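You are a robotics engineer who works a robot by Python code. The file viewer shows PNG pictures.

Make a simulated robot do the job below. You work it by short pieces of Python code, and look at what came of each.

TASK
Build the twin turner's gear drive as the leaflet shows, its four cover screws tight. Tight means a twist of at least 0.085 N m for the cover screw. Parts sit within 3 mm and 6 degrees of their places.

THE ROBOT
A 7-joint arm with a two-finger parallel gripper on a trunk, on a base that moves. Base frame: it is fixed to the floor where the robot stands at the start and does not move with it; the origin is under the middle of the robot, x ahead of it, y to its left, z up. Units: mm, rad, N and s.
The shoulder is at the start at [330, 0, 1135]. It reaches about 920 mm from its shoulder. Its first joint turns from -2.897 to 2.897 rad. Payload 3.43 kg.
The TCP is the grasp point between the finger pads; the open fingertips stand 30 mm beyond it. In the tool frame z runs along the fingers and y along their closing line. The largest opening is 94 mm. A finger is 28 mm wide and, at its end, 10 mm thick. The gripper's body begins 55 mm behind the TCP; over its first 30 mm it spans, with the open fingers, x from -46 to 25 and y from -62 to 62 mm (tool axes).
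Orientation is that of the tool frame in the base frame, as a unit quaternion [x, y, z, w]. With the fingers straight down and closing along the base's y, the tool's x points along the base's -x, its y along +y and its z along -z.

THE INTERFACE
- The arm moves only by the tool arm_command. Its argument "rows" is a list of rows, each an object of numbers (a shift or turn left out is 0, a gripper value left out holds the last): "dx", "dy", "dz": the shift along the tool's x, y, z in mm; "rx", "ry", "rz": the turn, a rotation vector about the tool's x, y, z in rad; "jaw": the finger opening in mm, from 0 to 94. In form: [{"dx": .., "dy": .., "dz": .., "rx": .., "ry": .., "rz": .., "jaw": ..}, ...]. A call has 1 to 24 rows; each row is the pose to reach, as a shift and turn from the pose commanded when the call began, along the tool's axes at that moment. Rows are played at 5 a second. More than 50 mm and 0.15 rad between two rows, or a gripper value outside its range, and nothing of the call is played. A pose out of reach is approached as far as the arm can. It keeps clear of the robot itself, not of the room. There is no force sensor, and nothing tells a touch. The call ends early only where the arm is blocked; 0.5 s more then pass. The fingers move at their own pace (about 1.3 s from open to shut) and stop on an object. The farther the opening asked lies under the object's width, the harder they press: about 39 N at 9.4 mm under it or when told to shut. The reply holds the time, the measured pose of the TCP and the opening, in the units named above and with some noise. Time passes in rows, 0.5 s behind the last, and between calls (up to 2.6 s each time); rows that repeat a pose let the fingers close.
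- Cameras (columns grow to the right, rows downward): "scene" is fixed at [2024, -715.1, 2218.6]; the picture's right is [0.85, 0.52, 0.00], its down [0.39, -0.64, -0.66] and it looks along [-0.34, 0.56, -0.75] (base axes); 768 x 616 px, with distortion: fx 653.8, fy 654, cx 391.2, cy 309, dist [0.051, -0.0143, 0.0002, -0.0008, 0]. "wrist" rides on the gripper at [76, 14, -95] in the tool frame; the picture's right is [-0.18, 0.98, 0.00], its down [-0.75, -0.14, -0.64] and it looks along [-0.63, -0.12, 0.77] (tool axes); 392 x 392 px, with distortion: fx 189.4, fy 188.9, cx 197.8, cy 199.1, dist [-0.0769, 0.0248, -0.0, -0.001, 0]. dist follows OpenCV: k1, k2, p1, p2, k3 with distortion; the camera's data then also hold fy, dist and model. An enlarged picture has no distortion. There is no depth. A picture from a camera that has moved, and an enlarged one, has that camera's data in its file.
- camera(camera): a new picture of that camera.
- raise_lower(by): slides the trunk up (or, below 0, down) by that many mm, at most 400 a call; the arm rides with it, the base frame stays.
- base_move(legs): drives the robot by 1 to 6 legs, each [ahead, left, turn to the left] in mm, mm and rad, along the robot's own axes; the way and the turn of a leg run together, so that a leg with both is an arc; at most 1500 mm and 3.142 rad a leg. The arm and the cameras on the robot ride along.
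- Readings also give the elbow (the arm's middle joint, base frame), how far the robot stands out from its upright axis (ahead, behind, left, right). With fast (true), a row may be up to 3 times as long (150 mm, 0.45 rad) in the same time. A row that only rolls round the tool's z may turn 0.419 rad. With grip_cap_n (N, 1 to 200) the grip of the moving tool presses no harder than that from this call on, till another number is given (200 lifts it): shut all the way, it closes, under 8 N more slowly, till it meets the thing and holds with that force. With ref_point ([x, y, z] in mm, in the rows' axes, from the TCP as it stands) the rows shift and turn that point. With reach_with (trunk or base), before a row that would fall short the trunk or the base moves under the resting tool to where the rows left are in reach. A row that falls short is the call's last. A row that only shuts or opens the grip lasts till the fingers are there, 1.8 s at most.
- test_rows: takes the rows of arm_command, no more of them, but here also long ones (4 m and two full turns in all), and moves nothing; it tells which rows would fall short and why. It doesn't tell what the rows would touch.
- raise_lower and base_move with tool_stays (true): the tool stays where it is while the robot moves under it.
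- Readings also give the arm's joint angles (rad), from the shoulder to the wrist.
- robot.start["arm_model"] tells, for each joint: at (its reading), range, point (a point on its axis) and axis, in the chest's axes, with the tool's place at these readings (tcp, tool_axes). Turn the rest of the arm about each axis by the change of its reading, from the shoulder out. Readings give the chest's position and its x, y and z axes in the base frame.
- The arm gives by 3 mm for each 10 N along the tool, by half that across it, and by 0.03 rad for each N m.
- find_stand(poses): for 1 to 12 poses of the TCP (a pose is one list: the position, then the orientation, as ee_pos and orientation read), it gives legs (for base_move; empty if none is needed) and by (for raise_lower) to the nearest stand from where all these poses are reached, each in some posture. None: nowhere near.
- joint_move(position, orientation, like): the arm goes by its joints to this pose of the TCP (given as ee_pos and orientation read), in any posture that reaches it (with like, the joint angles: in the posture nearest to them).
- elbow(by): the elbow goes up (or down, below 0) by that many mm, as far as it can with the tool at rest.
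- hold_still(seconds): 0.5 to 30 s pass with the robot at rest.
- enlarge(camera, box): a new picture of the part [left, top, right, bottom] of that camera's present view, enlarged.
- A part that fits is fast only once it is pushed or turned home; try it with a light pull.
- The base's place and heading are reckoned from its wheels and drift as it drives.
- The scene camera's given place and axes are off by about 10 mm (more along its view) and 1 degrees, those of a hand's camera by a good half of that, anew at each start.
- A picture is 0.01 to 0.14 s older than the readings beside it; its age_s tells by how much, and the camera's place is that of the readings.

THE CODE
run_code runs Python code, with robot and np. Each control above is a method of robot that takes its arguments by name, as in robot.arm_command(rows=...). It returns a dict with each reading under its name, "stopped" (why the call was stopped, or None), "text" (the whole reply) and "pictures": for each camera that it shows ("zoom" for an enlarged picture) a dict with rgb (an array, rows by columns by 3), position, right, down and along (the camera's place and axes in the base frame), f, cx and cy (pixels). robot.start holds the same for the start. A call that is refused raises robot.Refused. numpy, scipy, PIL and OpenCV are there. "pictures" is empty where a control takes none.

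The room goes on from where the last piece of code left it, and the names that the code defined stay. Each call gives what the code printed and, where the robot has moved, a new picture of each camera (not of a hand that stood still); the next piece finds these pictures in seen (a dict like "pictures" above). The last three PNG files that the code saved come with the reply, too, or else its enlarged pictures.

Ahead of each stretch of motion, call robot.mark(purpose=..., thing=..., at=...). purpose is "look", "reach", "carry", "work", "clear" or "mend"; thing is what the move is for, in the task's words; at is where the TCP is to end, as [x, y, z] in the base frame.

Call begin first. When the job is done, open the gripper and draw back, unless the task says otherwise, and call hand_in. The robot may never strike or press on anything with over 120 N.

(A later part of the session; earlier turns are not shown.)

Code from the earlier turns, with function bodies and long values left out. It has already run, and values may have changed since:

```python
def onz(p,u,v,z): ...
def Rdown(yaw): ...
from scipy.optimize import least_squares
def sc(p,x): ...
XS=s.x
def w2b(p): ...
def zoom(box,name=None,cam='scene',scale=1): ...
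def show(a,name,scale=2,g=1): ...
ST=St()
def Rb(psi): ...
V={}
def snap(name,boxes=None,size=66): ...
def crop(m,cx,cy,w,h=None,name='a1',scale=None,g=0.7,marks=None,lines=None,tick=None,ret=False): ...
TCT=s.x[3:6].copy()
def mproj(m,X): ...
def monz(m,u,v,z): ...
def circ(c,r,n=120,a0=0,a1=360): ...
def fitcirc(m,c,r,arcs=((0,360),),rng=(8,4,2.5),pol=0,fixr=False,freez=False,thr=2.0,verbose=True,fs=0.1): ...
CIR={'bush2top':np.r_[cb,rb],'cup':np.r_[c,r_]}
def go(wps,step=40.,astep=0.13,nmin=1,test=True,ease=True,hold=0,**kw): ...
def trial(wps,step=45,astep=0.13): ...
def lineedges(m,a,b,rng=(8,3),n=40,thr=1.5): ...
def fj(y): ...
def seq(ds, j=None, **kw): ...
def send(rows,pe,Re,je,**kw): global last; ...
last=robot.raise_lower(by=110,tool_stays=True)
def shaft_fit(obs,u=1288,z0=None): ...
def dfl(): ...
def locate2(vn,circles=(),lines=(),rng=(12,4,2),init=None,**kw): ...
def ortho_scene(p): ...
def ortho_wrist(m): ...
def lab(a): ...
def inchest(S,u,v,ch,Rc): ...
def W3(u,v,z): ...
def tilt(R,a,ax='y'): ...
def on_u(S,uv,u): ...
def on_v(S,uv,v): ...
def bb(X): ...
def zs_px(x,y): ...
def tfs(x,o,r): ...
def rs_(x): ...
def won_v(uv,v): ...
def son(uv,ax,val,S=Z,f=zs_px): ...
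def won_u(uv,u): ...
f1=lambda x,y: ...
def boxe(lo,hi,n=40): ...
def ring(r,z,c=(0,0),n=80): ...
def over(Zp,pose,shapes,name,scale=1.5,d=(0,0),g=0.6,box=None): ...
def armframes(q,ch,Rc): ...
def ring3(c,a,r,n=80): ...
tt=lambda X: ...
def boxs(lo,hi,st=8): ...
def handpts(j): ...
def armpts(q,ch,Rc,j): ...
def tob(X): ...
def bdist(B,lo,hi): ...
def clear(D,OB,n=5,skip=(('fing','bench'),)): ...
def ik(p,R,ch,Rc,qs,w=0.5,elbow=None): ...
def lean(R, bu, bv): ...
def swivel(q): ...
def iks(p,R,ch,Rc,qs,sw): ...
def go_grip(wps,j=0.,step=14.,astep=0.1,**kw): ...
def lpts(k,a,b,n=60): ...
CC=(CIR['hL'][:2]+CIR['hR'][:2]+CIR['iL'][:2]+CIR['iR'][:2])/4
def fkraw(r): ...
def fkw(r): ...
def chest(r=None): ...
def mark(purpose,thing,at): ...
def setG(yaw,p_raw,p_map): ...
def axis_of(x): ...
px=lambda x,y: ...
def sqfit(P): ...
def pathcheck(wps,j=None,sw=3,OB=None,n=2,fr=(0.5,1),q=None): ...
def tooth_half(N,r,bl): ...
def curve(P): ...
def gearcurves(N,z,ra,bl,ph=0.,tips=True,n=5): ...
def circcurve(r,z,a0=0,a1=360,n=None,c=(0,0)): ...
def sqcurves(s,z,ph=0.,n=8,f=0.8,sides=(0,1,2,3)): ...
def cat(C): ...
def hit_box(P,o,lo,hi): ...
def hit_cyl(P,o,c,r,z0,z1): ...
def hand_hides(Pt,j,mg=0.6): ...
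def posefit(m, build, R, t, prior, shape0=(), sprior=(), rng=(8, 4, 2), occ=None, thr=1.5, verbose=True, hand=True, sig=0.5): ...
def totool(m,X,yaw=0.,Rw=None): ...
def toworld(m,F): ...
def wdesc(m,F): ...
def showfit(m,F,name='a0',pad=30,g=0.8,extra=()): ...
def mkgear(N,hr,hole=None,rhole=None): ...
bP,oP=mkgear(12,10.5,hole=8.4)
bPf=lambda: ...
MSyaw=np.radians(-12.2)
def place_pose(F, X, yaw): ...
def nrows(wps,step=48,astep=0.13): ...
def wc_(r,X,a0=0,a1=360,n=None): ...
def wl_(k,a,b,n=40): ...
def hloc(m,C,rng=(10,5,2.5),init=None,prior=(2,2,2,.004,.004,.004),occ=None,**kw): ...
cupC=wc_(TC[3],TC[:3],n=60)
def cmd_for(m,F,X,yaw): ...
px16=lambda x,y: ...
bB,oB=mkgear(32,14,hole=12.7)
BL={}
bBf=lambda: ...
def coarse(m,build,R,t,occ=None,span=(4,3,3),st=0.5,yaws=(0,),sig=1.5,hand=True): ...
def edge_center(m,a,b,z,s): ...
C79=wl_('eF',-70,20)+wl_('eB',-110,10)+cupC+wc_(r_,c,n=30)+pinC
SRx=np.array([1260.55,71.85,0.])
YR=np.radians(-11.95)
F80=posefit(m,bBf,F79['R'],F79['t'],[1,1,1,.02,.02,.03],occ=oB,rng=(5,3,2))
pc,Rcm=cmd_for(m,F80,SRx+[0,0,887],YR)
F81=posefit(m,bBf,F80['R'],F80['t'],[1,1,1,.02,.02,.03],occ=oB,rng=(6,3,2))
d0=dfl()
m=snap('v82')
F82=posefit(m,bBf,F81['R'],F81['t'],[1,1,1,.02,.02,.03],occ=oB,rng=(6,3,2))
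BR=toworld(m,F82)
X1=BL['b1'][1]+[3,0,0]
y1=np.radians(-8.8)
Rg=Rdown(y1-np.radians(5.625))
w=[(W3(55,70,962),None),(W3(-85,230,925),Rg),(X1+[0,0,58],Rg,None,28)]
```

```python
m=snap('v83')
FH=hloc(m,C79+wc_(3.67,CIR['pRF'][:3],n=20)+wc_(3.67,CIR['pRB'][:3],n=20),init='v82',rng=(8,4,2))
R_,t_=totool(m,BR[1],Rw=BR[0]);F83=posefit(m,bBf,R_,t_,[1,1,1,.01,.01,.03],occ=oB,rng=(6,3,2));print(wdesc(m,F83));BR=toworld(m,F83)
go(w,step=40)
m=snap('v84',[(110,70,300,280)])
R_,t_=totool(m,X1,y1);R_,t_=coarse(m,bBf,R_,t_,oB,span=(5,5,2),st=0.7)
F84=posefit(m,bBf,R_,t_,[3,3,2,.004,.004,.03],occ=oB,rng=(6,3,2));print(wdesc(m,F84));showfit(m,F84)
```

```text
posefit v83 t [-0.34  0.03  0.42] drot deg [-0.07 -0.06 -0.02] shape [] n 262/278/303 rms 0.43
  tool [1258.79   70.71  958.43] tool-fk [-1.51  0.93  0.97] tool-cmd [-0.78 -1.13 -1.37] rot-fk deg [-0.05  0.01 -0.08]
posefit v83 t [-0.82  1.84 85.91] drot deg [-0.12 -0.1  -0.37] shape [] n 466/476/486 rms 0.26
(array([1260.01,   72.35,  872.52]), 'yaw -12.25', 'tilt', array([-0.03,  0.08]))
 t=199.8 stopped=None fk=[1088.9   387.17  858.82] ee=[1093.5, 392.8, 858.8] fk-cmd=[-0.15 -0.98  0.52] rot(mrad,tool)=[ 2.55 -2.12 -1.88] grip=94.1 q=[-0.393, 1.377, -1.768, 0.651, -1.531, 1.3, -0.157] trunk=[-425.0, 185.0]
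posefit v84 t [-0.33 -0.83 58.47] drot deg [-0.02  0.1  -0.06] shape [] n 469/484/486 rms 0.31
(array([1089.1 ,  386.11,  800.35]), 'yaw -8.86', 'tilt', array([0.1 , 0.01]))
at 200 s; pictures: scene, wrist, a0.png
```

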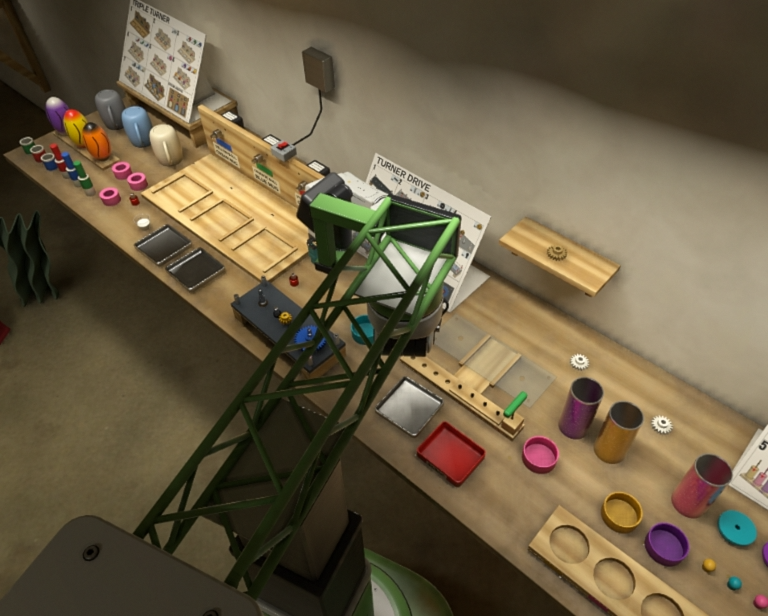

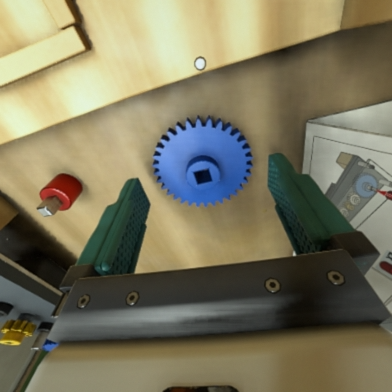

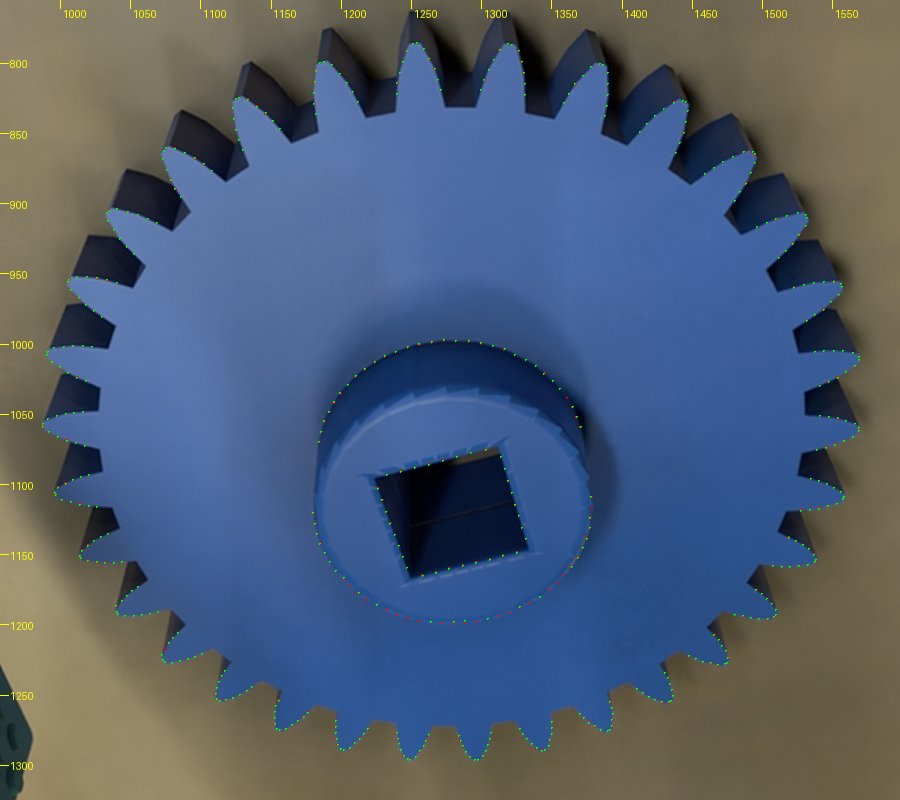

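```python
d=F84['t']-[0,0,32.3]
seq([d*[1,1,0.3],d*[1,1,0.62],d*[1,1,0.88],d],j=0)
m=snap('v85',[(110,90,300,280)])
R_,t_=coarse(m,bBf,F84['R'],np.array([0,0,31.3]),oB,span=(3,1,3))
F85=posefit(m,bBf,R_,t_,[3,3,2,.02,.02,.03],occ=oB,rng=(5,3,2));print(wdesc(m,F85));showfit(m,F85,pad=60)
m69=V['v69']
E,a,b,sd=lineedges(m69,(1090,264.5),(1178,241),(5,2));A,B=monz(m69,*a,872.4),monz(m69,*b,872.4);print(A,B,np.degrees(np.arctan2(*(B-A)[1::-1]))-90)
A,B=monz(m69,1079.5,267.5,872.4),monz(m69,1186,239,872.4);t=(B-A)/np.linalg.norm(B-A);print((A+B)/2-np.array([t[1],-t[0],0])*6,np.linalg.norm(B-A))
c,r_,E=fitcirc(m69,CIR['bL'][:3],13.2,arcs=((-90,70),),fixr=True)
A,B=monz(m69,1025,189,917.3),monz(m69,1125,161,917.3);t=(B-A)/np.linalg.norm(B-A);print((A+B)/2-np.array([t[1],-t[0],0])*4,np.linalg.norm(B-A))
```

```text
t=202.2 stopped=None fk=[1089.26  386.78  831.16] ee=[1093.1, 393.2, 830.0] fk-cmd=[ 0.1  -0.48 -0.97] rot(mrad,tool)=[ 1.05 -2.36 -2.13] grip=82.8 q=[-0.421, 1.333, -1.773, 0.585, -1.536, 1.264, -0.19] trunk=[-425.0, 185.0]
posefit v85 t [-0.38  0.06 30.16] drot deg [-0.11  0.05  0.01] shape [] n 451/455/460 rms 0.35
(array([1089.71,  386.69,  801.  ]), 'yaw -8.84', 'tilt', array([0.14, 0.03]))
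[1068.18  107.39  872.4 ] [1070.19  117.1   872.4 ] -11.679646861548221
[1063.25  113.33  872.4 ] 12.016848766558283
circle v69 [1063.07  113.38  866.35] d=26.40 n 53 / 53 rms 0.020
[1063.16  113.33  917.3 ] 7.912029243299177
at 202 s; pictures: scene, wrist, a0.png
```

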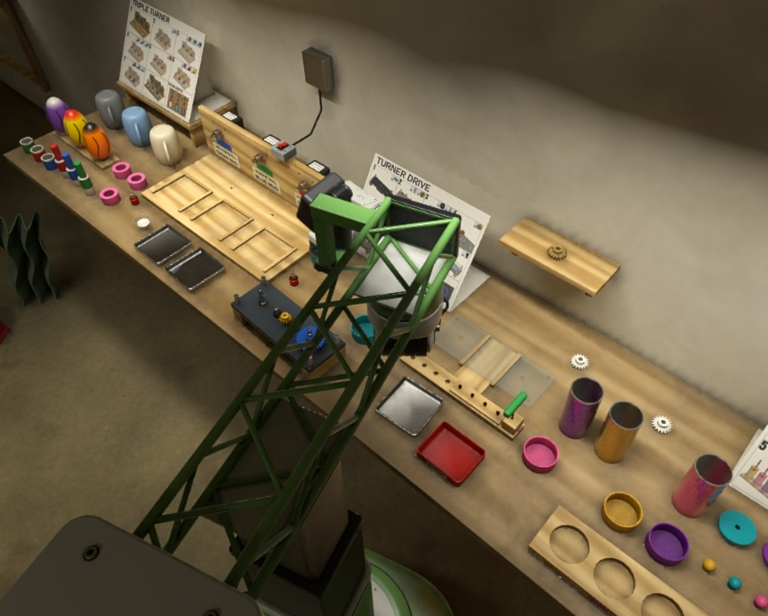

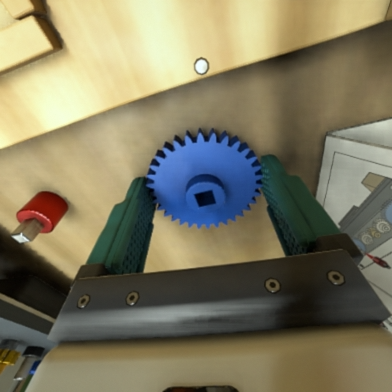

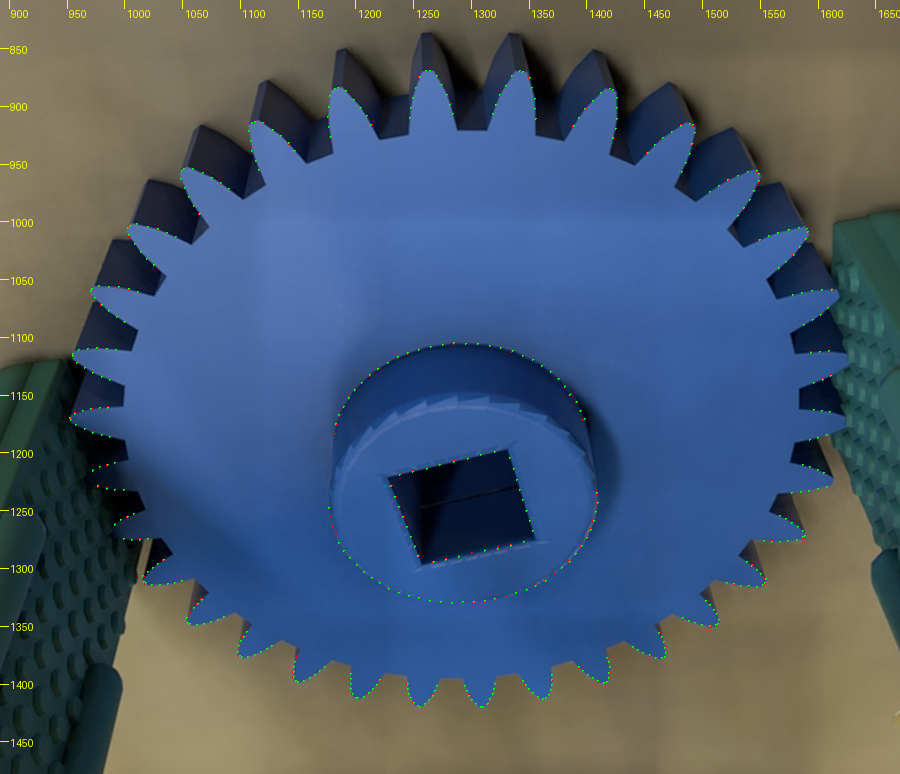

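```python
SLx=np.array([1063.2,113.35,0.]);YL=np.radians(-11.95)
ph_,Rh=place_pose(F85,SLx+[0,0,926.5],YL)
mark('carry','blue gear',ph_-[0,0,54])
w=[(ST.p+[0,0,18],None,None,12),(W3(-110,240,905),None),(W3(-100,130,960),Rh),(W3(-97,30,967),Rh),(ph_+[1,0,1],Rh,None,15)]
go(w,step=26)
assert last['grip_width']>80
m=snap('v86');show(m['rgb'],'a0',0.5,0.7)
CL=wl_('eF',-200,-110)+wl_('eB',-240,-120)+wl_('eL',-70,25)+wc_(3.67,CIR['pLF'][:3],n=30)+wc_(3.67,CIR['pLB'][:3],n=30)+cupC
def gearocc(F,r=43.5):
    def occ(P,o,F=F):
        return hit_cyl((P@mR.T+mT-F['t'])@F['R'],(TCT-F['t'])@F['R'],(0,0),r,-1,11)
    return occ
FH=hloc(m,CL)
F86=posefit(m,bBf,F85['R'],F85['t'],[1,1,1,.02,.02,.03],occ=oB,rng=(5,3,2));print(wdesc(m,F86),toworld(m,F86)[1]-SLx)
crop(m,1250,800,2000,1500,'a1',g=0.7,lines=[FH['uv'],FH['e']],scale=0.6)
```

```text
t=205.7 stopped=None fk=[1064.53  113.99  956.38] ee=[1063.4, 120.2, 956.1] fk-cmd=[ 0.84  0.54 -1.28] rot(mrad,tool)=[-1.2   0.65 -1.7 ] grip=82.8 q=[-0.515, 1.56, -1.752, 1.356, -1.541, 1.395, 0.707] trunk=[-425.0, 185.0]
posefit v86 t [-0.34 -1.07  1.  ] drot deg [ 0.2  0.2 -0. ] shape [] n 102/110/168 rms 0.30
  tool [1064.52  115.12  957.37] tool-fk [-0.01  1.12  0.99] tool-cmd [ 0.83  1.67 -0.29] rot-fk deg [-0.2 -0.2  0. ]
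posefit v86 t [-0.45  0.05 30.23] drot deg [-0.06 -0.1   0.  ] shape [] n 440/444/460 rms 0.39
(array([1065.19,  114.92,  927.14]), 'yaw -11.85', 'tilt', array([-0.26,  0.2 ])) [  1.99   1.57 927.14]
at 206 s; pictures: scene, wrist, a0.png, a1.png
```

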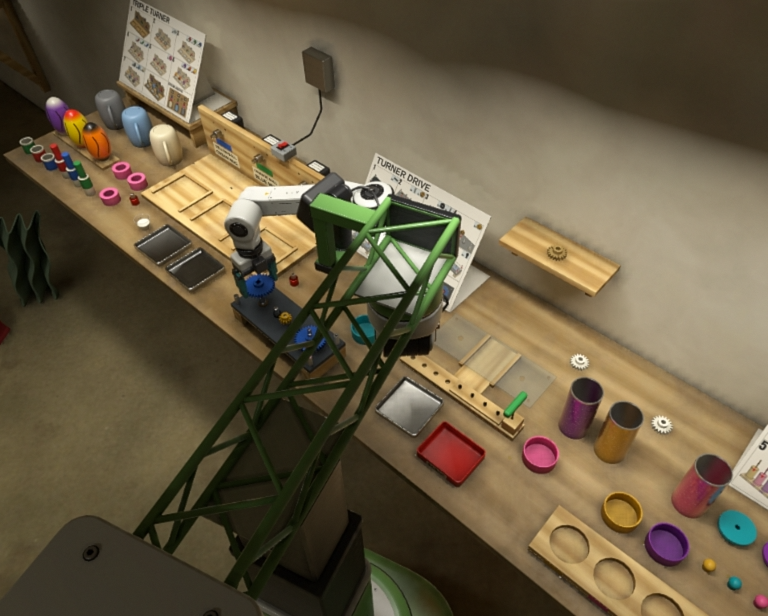

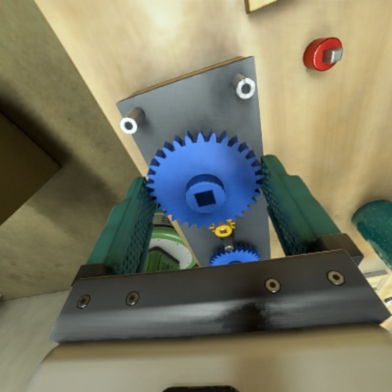

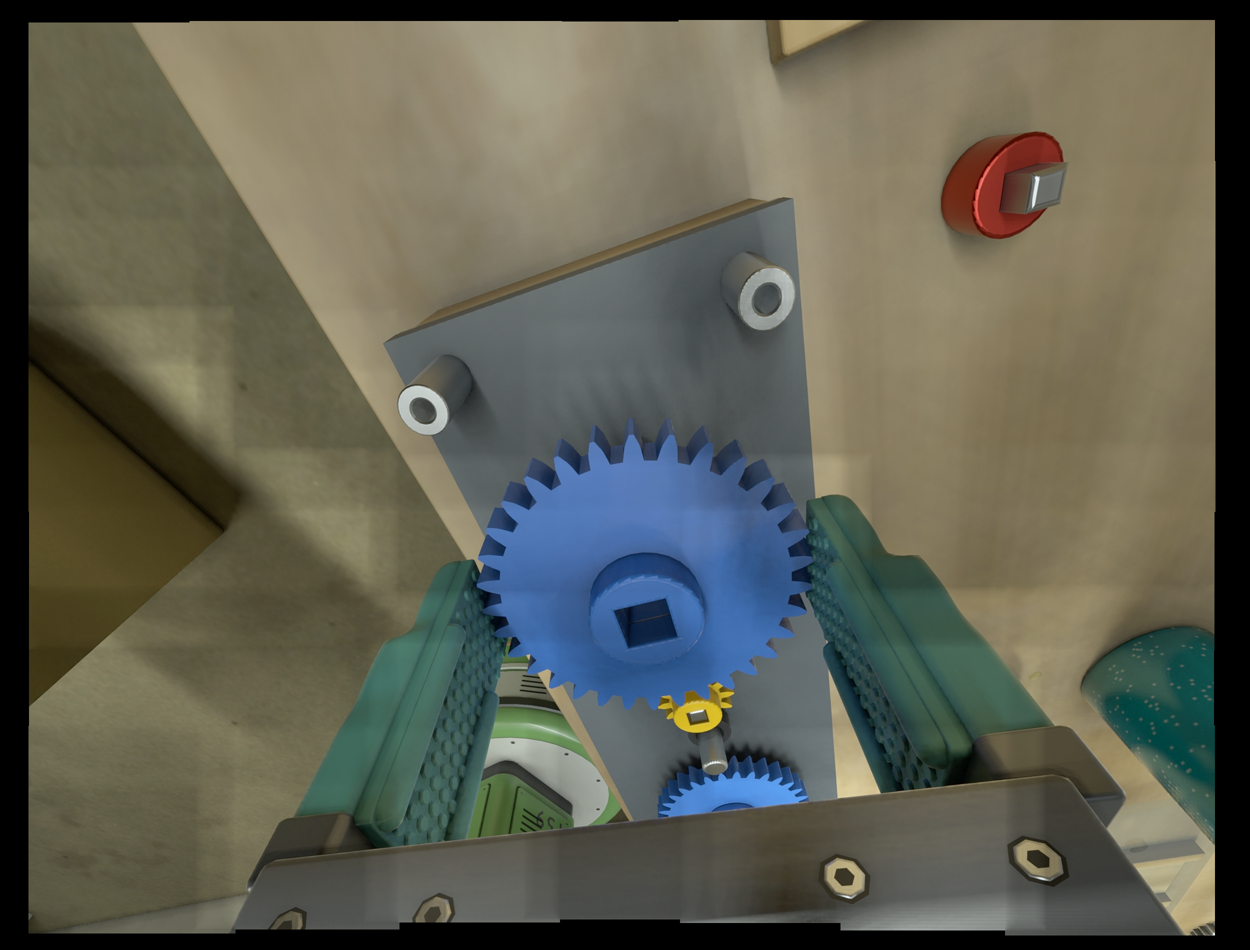

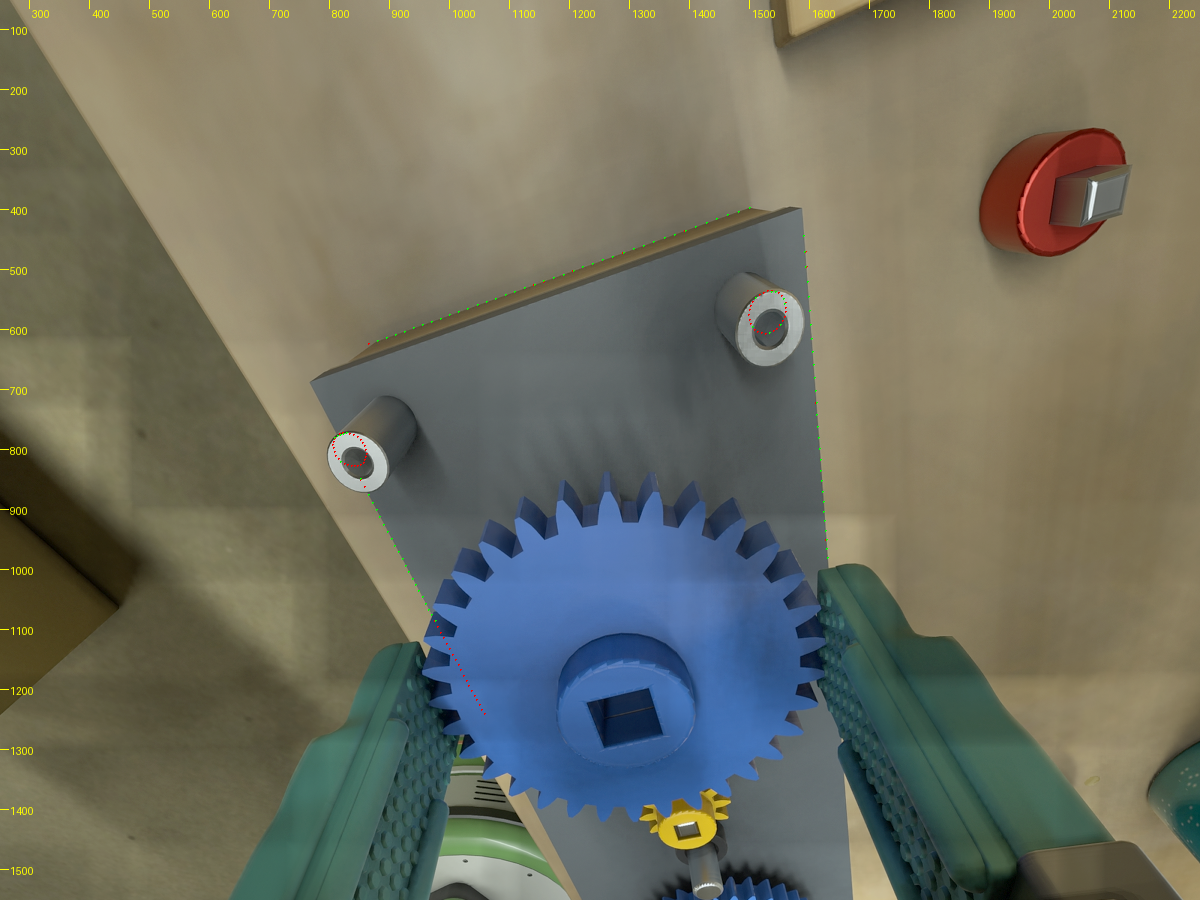

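```python
def shift_by(m,pairs):
    m.pop('tool',None);d=np.mean([np.array(X)-monz(m,*uv,X[2]) for uv,X in pairs],0);m['tool']=(m['fk'][0]+d,m['fk'][1]);print('shift',d)
shift_by(m,[((848,822),CIR['pLF'][:3]),((1535,598),CIR['pLB'][:3])])
CL=wl_('eF',-195,-160,15)+wl_('eB',-240,-120)+wl_('eL',-70,25)+wc_(3.67,CIR['pLF'][:3],n=30)+wc_(3.67,CIR['pLB'][:3],n=30)+wl_('eB',-40,30,12)
FH=hloc(m,CL,rng=(9,4,2))
print(wdesc(m,F86),toworld(m,F86)[1]-SLx)
crop(m,1200,700,1000,750,'a1',g=0.7,lines=[FH['uv'],FH['e']],scale=1.2)
```

```text
shift [-2.84  1.01  0.  ]
posefit v86 t [-0.1  -0.47  0.86] drot deg [ 0.02 -0.1  -0.02] shape [] n 154/154/154 rms 0.21
  tool [1061.73  115.48  957.23] tool-fk [-2.8   1.49  0.86] tool-cmd [-1.96  2.03 -0.42] rot-fk deg [-0.02  0.1   0.02]
(array([1062.25,  115.38,  927.01]), 'yaw -11.83', 'tilt', array([0.04, 0.03])) [ -0.95   2.03 927.01]
at 206 s; pictures: a1.png
```

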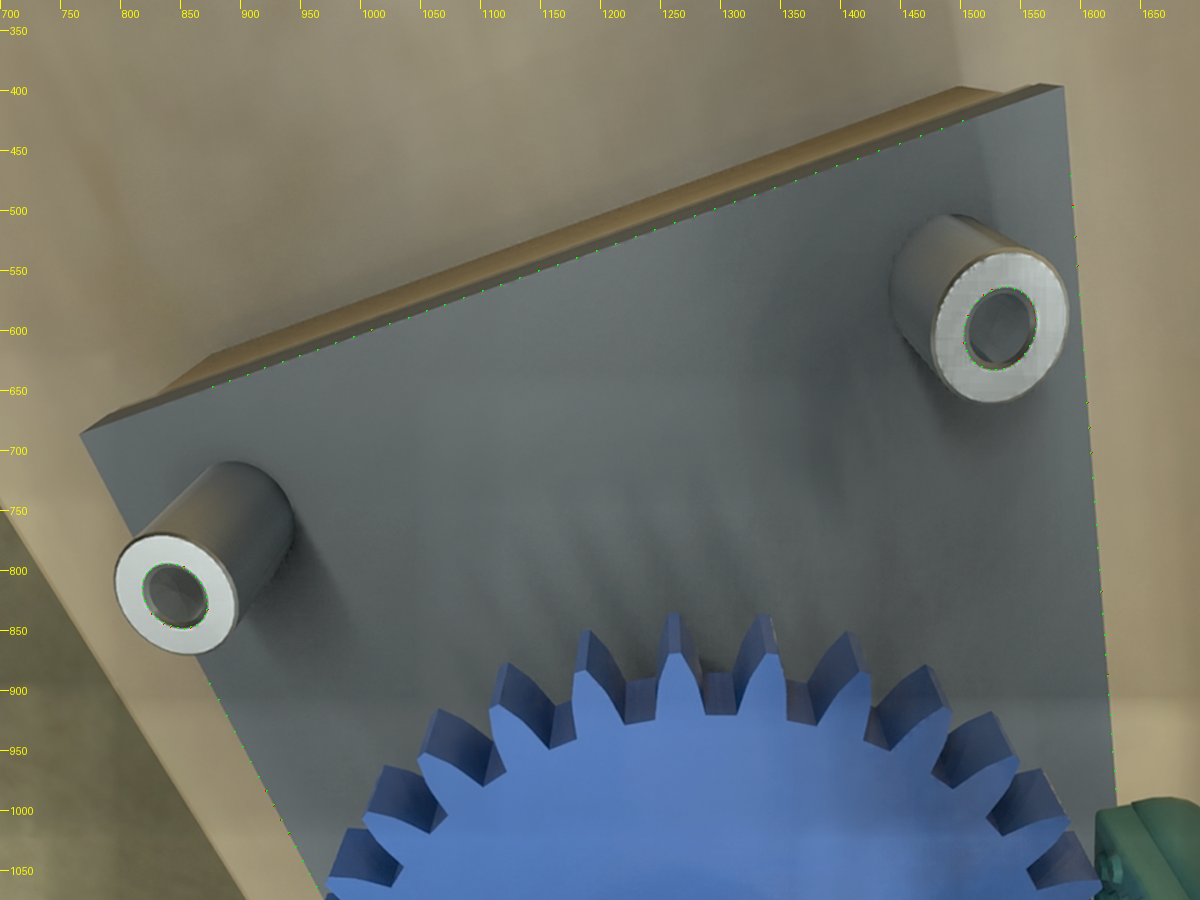

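```python
pc,Rcm=cmd_for(m,F86,SLx+[0,0,909.5],YL)
go([(pc+[0,0,13],Rcm,None,3),(pc,Rcm)],step=5)
d0=dfl()
m=snap('v87',[(80,40,300,280)])
FH=hloc(m,CL,init='v86',rng=(8,4,2))
F87=posefit(m,bBf,F86['R'],F86['t'],[1,1,1,.02,.02,.03],occ=oB,rng=(5,3,2));print(wdesc(m,F87),toworld(m,F87)[1]-SLx);showfit(m,F87)
```

```text
t=207.3 stopped=None fk=[1065.64  112.29  938.8 ] ee=[1063.7, 119.5, 939.1] fk-cmd=[ 1.01  0.88 -1.35] rot(mrad,tool)=[ 1.21  2.67 -4.83] grip=82.8 q=[-0.518, 1.536, -1.77, 1.353, -1.56, 1.37, 0.71] trunk=[-425.0, 185.0]
posefit v87 t [ 0.48  0.17 -0.39] drot deg [-0.06  0.12  0.06] shape [] n 146/146/146 rms 0.16
  tool [1063.25  113.47  939.27] tool-fk [-2.39  1.18  0.47] tool-cmd [-1.37  2.06 -0.88] rot-fk deg [ 0.03 -0.02 -0.04]
posefit v87 t [-0.43  0.06 30.19] drot deg [ 0.05 -0.02  0.02] shape [] n 444/452/460 rms 0.36
(array([1063.75,  113.38,  909.08]), 'yaw -11.81', 'tilt', array([ 0., -0.])) [  0.55   0.03 909.08]
at 207 s; pictures: scene, wrist, a0.png
```

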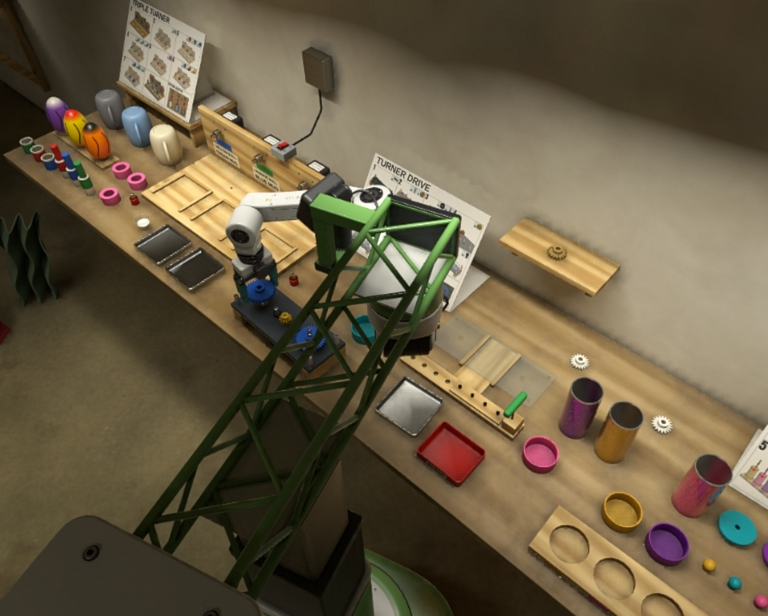

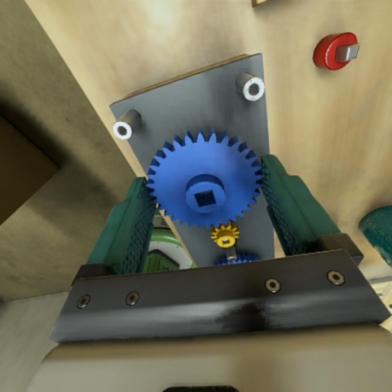

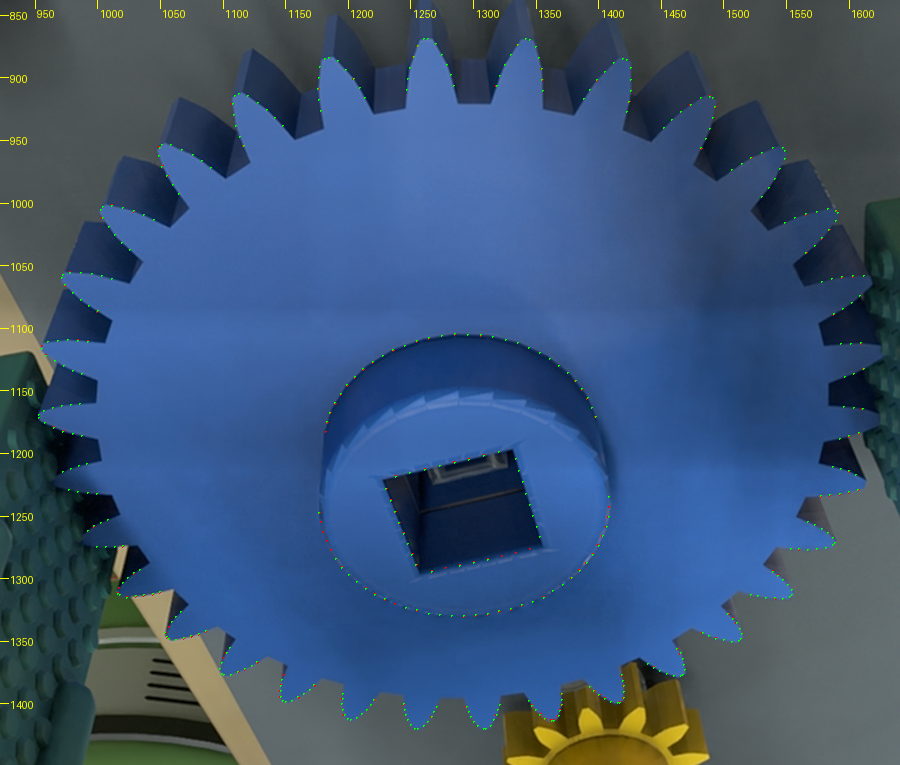

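```python
go([(ST.p+[-0.4,0,-22],None)],step=3.6)
m=snap('v88',[(80,40,300,280)])
FH=hloc(m,CL,init='v87',rng=(8,4,2))
F88=posefit(m,bBf,F87['R'],F87['t'],[1,1,1,.02,.02,.03],occ=oB,rng=(5,3,2));Xn=toworld(m,F88)[1];print(wdesc(m,F88),Xn-SLx,dfl()-d0)
if Xn[2]<889 and abs(F88['t'][2]-F87['t'][2])<0.5:
    d0=dfl()
    go((ST.p+[0,0,872.4-1.7-Xn[2]],None),step=4.5)
    m=snap('v89',[(80,40,300,280)])
    FH=hloc(m,CL,init='v88',rng=(8,4,2))
    F89=posefit(m,bBf,F88['R'],F88['t'],[1,1,1,.02,.02,.03],occ=oB,rng=(5,3,2));print(wdesc(m,F89),toworld(m,F89)[1]-SLx,dfl()-d0);showfit(m,F89)
else: showfit(m,F88)
```

```text
t=209.1 stopped=None fk=[1065.18  111.09  916.86] ee=[1064.3, 116.9, 917.6] fk-cmd=[ 0.95 -0.32 -1.29] rot(mrad,tool)=[-3.03  3.62 -2.58] grip=82.8 q=[-0.529, 1.506, -1.792, 1.335, -1.585, 1.344, 0.712] trunk=[-425.0, 185.0]
posefit v88 t [0.22 0.8  0.92] drot deg [ 0.14  0.25 -0.11] shape [] n 92/99/133 rms 0.26
  tool [1062.75  111.44  918.24] tool-fk [-2.42  0.35  1.39] tool-cmd [-1.47  0.03  0.1 ] rot-fk deg [-0.11 -0.26  0.07]
posefit v88 t [-0.42  0.07 30.17] drot deg [-0.01 -0.   -0.  ] shape [] n 434/441/460 rms 0.31
(array([1063.38,  111.42,  888.08]), 'yaw -11.83', 'tilt', array([-0.27, -0.1 ])) [  0.18  -1.93 888.08] [-0.3  -1.16 -0.06]
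 t=210.3 stopped=None fk=[1065.29  111.8   902.13] ee=[1064.2, 117.5, 903.5] fk-cmd=[1.07 0.39 1.36] rot(mrad,tool)=[-3.23  2.79 -2.38] grip=82.8 q=[-0.534, 1.484, -1.806, 1.318, -1.599, 1.326, 0.705] trunk=[-425.0, 185.0]
posefit v89 t [-0.    0.12 -1.19] drot deg [-0.06 -0.31  0.  ] shape [] n 123/123/129 rms 0.18
  tool [1062.83  112.05  902.33] tool-fk [-2.46  0.24  0.19] tool-cmd [-1.39  0.64  1.56] rot-fk deg [-0.05  0.05  0.07]
posefit v89 t [-0.42  0.08 30.17] drot deg [-0.01 -0.02  0.  ] shape [] n 421/431/460 rms 0.32
(array([1063.33,  112.06,  872.16]), 'yaw -11.84', 'tilt', array([-0.02, -0.15])) [  0.13  -1.29 872.16] [ 0.09  0.72 -2.65]
at 210 s; pictures: scene, wrist, a0.png
```

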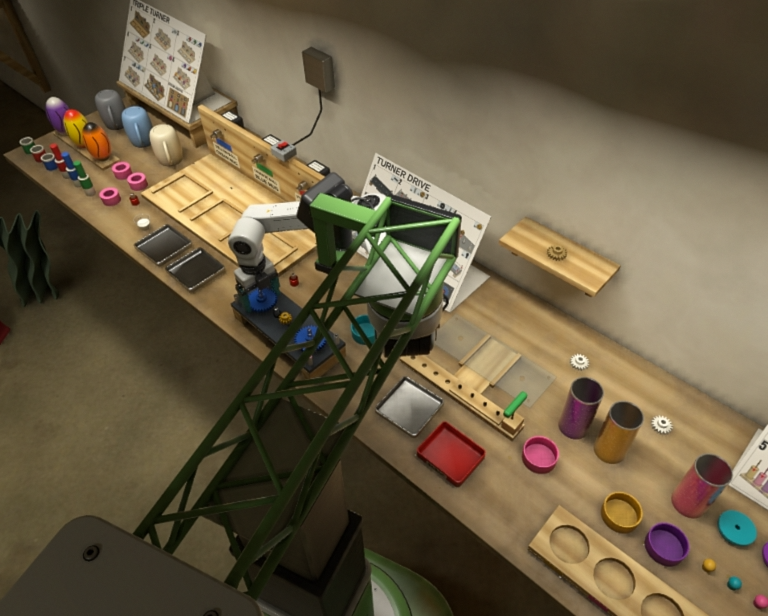

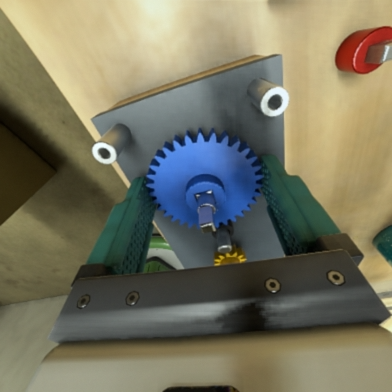

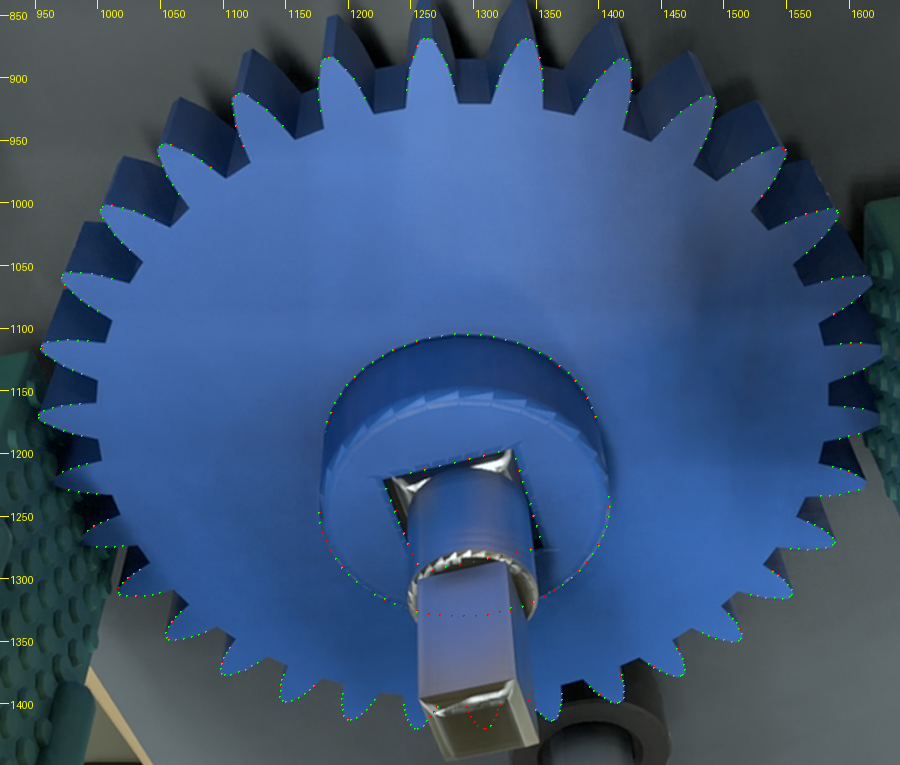

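```python
mark('clear','blue gear',ST.p+[0,0,60])
d=np.array([0,0.9,2.2]);dt=ST.R.T@d
send([dict(dx=dt[0],dy=dt[1],dz=dt[2],jaw=94.)],ST.p+d,ST.R,94.)
go([(ST.p+[0,0,14],None,None,14),(ST.p+[0,0,58],None,None,28)],ease=False)
m=snap('v90')
FH=hloc(m,CL,init='v86',rng=(8,4,2))
R_,t_=totool(m,SLx+[0,0,872.4],YL);R_,t_=coarse(m,bBf,R_,t_,oB,span=(1.5,1.5,0),yaws=np.radians([-1,0,1]))
F90=posefit(m,bBf,R_,t_,[1,1,1,.01,.01,.03],occ=oB,rng=(5,3,2));print(wdesc(m,F90));BLf=toworld(m,F90)
R_,t_=totool(m,np.r_[CC,872.4],MSyaw);F=posefit(m,bPf,R_,t_,[1,1,.3,.002,.002,.03],occ=oP,rng=(6,4,2));print(wdesc(m,F))
show(m['rgb'][400:1650,600:2000],'a0',0.8,0.7)
p=zoom([645,408,677,440],None);show(p['rgb'],'a1',1,1.3);zW2=p
p=zoom([565,346,597,378],None);show(p['rgb'],'a2',1,1.3);zW1=p
```

```text
t=211.2 stopped=None fk=[1064.68  111.39  900.83] ee=[1063.8, 117.9, 898.8] fk-cmd=[ 0.45 -0.92 -2.14] rot(mrad,tool)=[-4.62  2.35 -5.02] grip=93.9 q=[-0.536, 1.484, -1.808, 1.316, -1.599, 1.325, 0.703] trunk=[-425.0, 185.0]
 t=212.1 stopped=None fk=[1064.42  112.07  960.39] ee=[1062.9, 117.7, 960.2] fk-cmd=[ 0.2  -0.24 -0.58] rot(mrad,tool)=[-3.67  2.16 -1.82] grip=93.9 q=[-0.518, 1.569, -1.752, 1.361, -1.536, 1.398, 0.716] trunk=[-425.0, 185.0]
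posefit v90 t [ 0.61  1.01 -0.36] drot deg [ 0.03  0.03 -0.08] shape [] n 159/159/159 rms 0.20
  tool [1061.9   112.41  960.88] tool-fk [-2.52  0.34  0.5 ] tool-cmd [-2.32  0.1  -0.09] rot-fk deg [-0.06  0.07  0.1 ]
posefit v90 t [-1.25 -0.02 88.76] drot deg [-0.18 -0.04  0.18] shape [] n 466/471/486 rms 0.25
(array([1063.34,  112.22,  872.13]), 'yaw -11.77', 'tilt', array([-0.01,  0.18]))
posefit v90 t [-100.38   10.14   88.41] drot deg [0.02 0.05 0.04] shape [] n 197/204/208 rms 0.52
(array([1160.99,   92.4 ,  872.71]), 'yaw -12.16', 'tilt', array([ 0.04, -0.03]))
at 212 s; pictures: scene, wrist, a0.png, a1.png, a2.png
```

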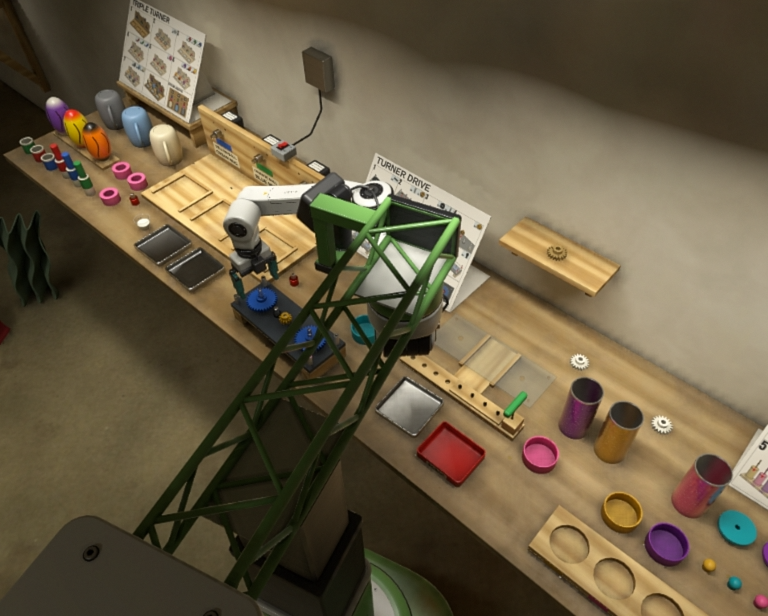

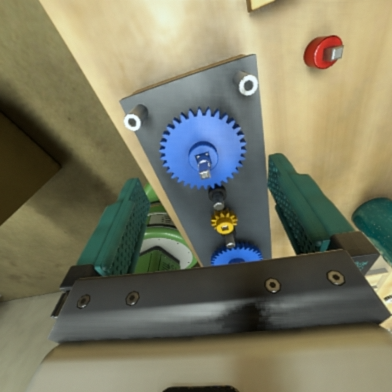

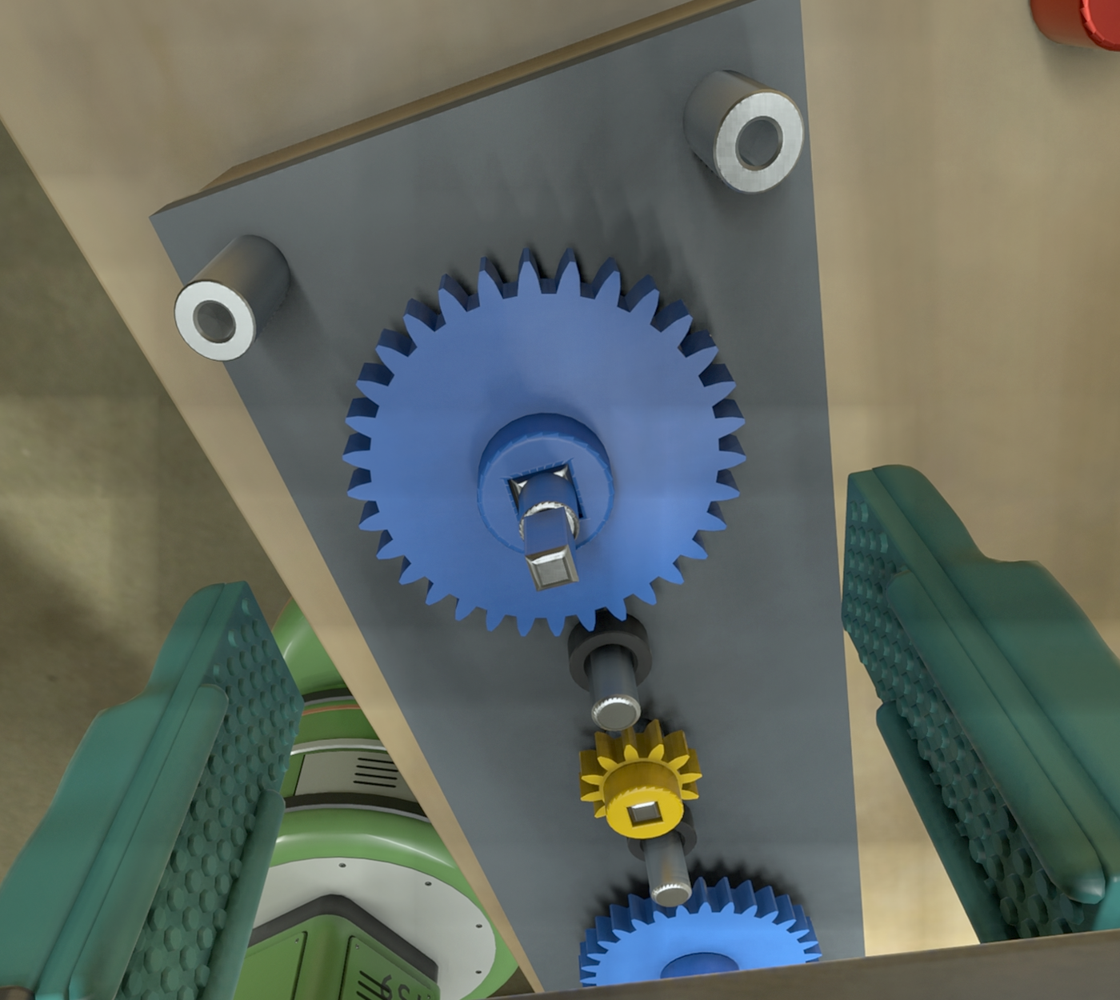

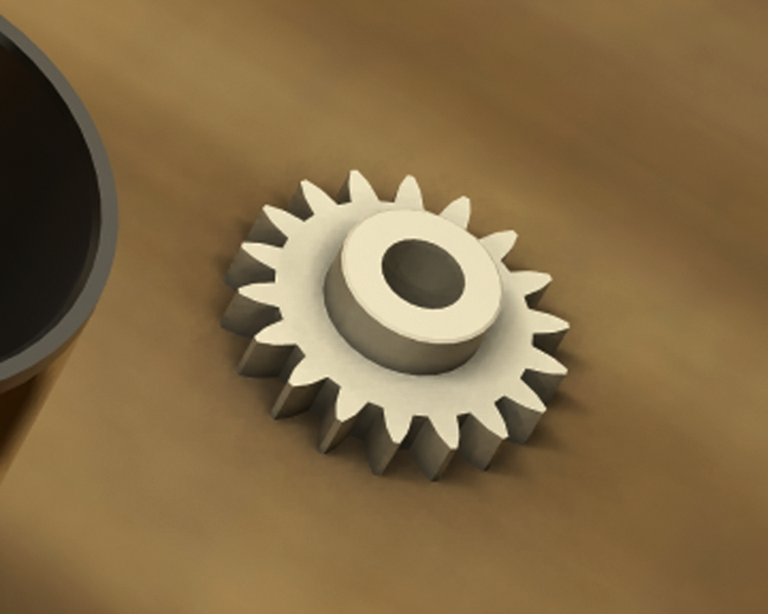

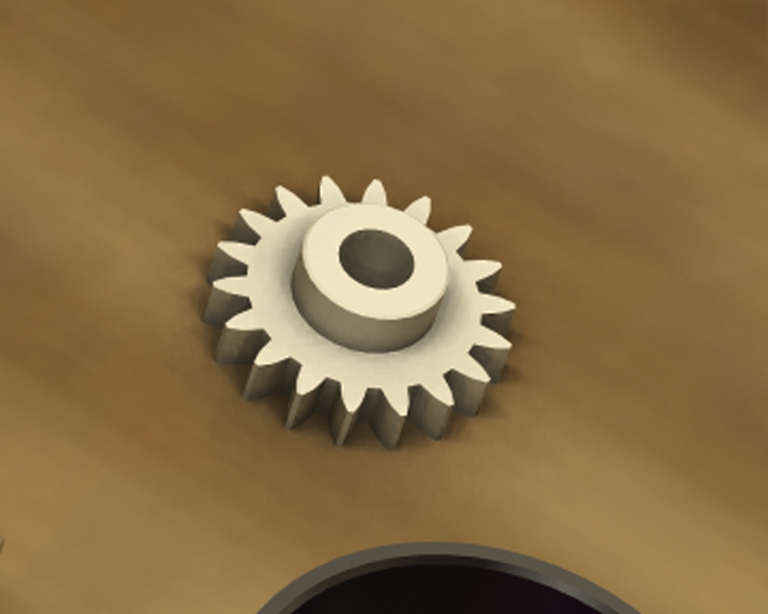

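```python
print('left shaft top',monz(V['v90'],1291,1112,919.5),'right shaft top',monz(V['v83'],*mproj(V['v83'],SRx+[0,0,919.5])[0],919.5))
def tipsfit(T,N):
    T=np.array(T)[:,:2];s=least_squares(lambda x:np.linalg.norm(T-x[:2],axis=1)-x[2],np.r_[T.mean(0),25]);z=(T[:,0]-s.x[0])+1j*(T[:,1]-s.x[1]);return s.x[:2],s.x[2],np.degrees(np.angle((z**N).sum())/N)
W2=tipsfit([onz(sc(zW2,XS),*uv,810.5) for uv in [(409,176),(466,198),(516,232),(551,276),(569,325),(567,372),(545,410),(505,438),(454,449),(398,443),(341,420),(291,383),(256,338),(238,290),(242,245),(266,206),(304,181),(354,171)]],18)
W1=tipsfit([onz(sc(zW1,XS),*uv,810.5) for uv in [(376,180),(427,197),(471,227),(501,263),(515,306),(511,346),(489,381),(451,405),(403,416),(351,411),(300,393),(256,363),(226,325),(214,283),(218,243),(241,209),(279,187),(326,177)]],18)
print(W2,w2b(W2[0]),W1,w2b(W1[0]))
dsc=np.array([2025.3,386.7])-[2023.14,393.92]  # wrist-frame minus scene-frame near the pinion
XW2=np.r_[W2[0]+dsc,800.2];yW2=W2[2]-1.0
# pads centred on gaps: tool yaw = tooth phase + k*20 (a tooth points along tool x)
ty=yW2+20*np.round((5-yW2)/20);print(ty);Rg=Rdown(np.radians(ty))
w=[(W3(-10,70,995),Rb(-4),66),(W3(130,140,1020),Rb(0)),(W3(320,255,1028),Rb(3)),(W3(560,292,1022),Rb(8)),(W3(790,365,1005),Rg),(W3(880,403,935),Rg),(XW2+[0,0,62],Rg,None,40)]
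print(nrows(w,49));pathcheck(w,j=66,fr=(0.5,1));print(trial(w+[(XW2+[0,0,30],Rg)]))
```

```text
left shaft top [1063.3   112.92  919.5 ] right shaft top [1260.55   71.85  919.5 ]
(array([2113.82,  353.59]), np.float64(24.82011086404964), np.float64(4.800769298071252)) [900.29 417.58] (array([1873.22,  428.17]), np.float64(24.851465493404877), np.float64(6.515008411772708)) [650.62 450.99]
3.800769298071252
26
[-52.2  37.3 978. ] e0.0 d510 q7 0.71 [(27.9, 'fing', 'shafts'), (51.9, 'fing', 'housing')]
[-10.  70. 995.] e0.0 d473 q7 0.68 [(46.4, 'fing', 'shafts'), (69.0, 'fing', 'housing')]
[  60.   105.  1007.5] e0.0 d414 q7 0.65 [(74.0, 'fing', 'shafts'), (81.5, 'fing', 'housing')]
[ 130.  140. 1020.] e0.0 d364 q7 0.56 [(51.5, 'fing', 'teal'), (97.8, 'fing', 'housing')]
[ 225.   197.5 1024. ] e0.0 d321 q7 0.32 [(32.2, 'fing', 'teal'), (109.5, 'body', 'teal')]
[ 320.  255. 1028.] e0.0 d314 q7 -0.04 [(112.7, 'fing', 'teal'), (135.6, 'cam', 'teal')]
[ 440.   273.5 1025. ] e0.0 d304 q7 -0.46 [(134.6, 'body', 'shelf'), (136.4, 'fing', 'shelf')]
[ 560.  292. 1022.] e0.0 d340 q7 -0.94 [(93.5, 'fing', 'key'), (115.1, 'body', 'shelf')]
[ 675.   328.5 1013.5] e0.0 d423 q7 -1.39 [(33.5, 'fing', 'purple'), (87.2, 'body', 'shelf')]
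[ 790.  365. 1005.] e0.0 d521 q7 -1.80 [(25.0, 'fing', 'gold'), (25.1, 'fing', 'purple')]
[835. 384. 970.] e0.0 d567 q7 -1.95 [(13.9, 'fing', 'gold'), (50.6, 'fing', 'purple')]
[880. 403. 935.] e0.0 d616 q7 -2.12 [(29.0, 'fing', 'gold'), (44.4, 'body', 'gold')]
[891.8 406.9 898.6] e0.0 d633 q7 -2.19 [(30.2, 'body', 'gold'), (33.7, 'fing', 'gold')]
[903.6 410.8 862.2] e0.0 d652 q7 -2.27 [(34.4, 'body', 'gold'), (41.4, 'fing', 'gold')]
every row is in reach
at 212 s; pictures: scene, wrist
```

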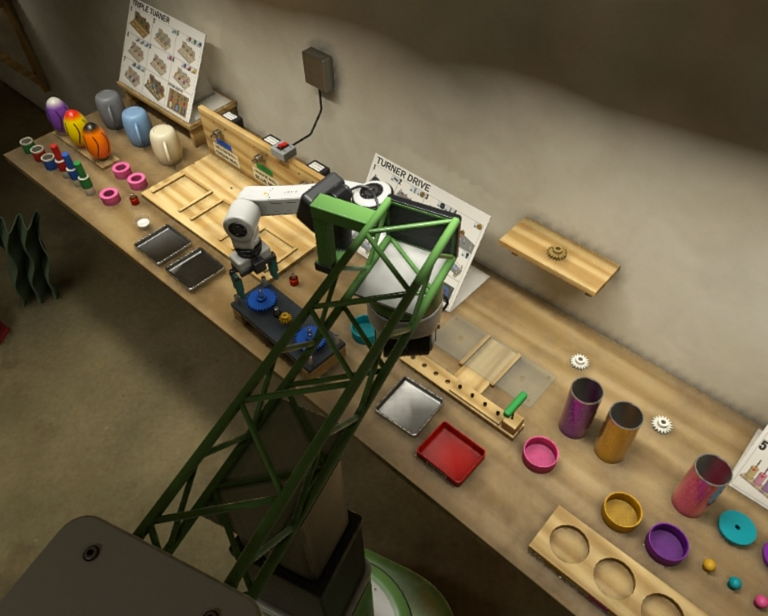

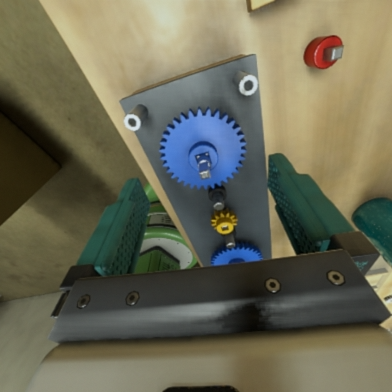

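```python
mark('reach','white idler gear',XW2+[0,0,31])
w=[(W3(-10,65,993),Rb(-4),66),(W3(130,135,1020),Rb(0)),(W3(320,250,1026),Rb(3)),(W3(560,290,1020),Rb(8)),(W3(800,378,1015),Rg),(W3(890,410,968),Rg)]
print(nrows(w,49))
go(w,step=49)
m=snap('v91',[(110,40,300,250)])
bW,oW=mkgear(18,12,rhole=12.6)
q_=mproj(m,XW2+[0,0,10])[0];crop(m,*q_,420,420,'a0',g=1.2,lines=[mproj(m,circ(XW2+[0,0,10],25,60))])
```

```text
24
 t=217.6 stopped=None fk=[2104.75  346.54  966.94] ee=[2109.7, 329.1, 964.7] fk-cmd=[ 2.34 -1.29 -1.06] rot(mrad,tool)=[ 0.73 -2.16  0.88] grip=65.9 q=[1.599, 1.566, -1.745, 0.969, -1.478, 1.424, -2.166] trunk=[-425.0, 185.0]
at 218 s; pictures: scene, wrist, a0.png
```

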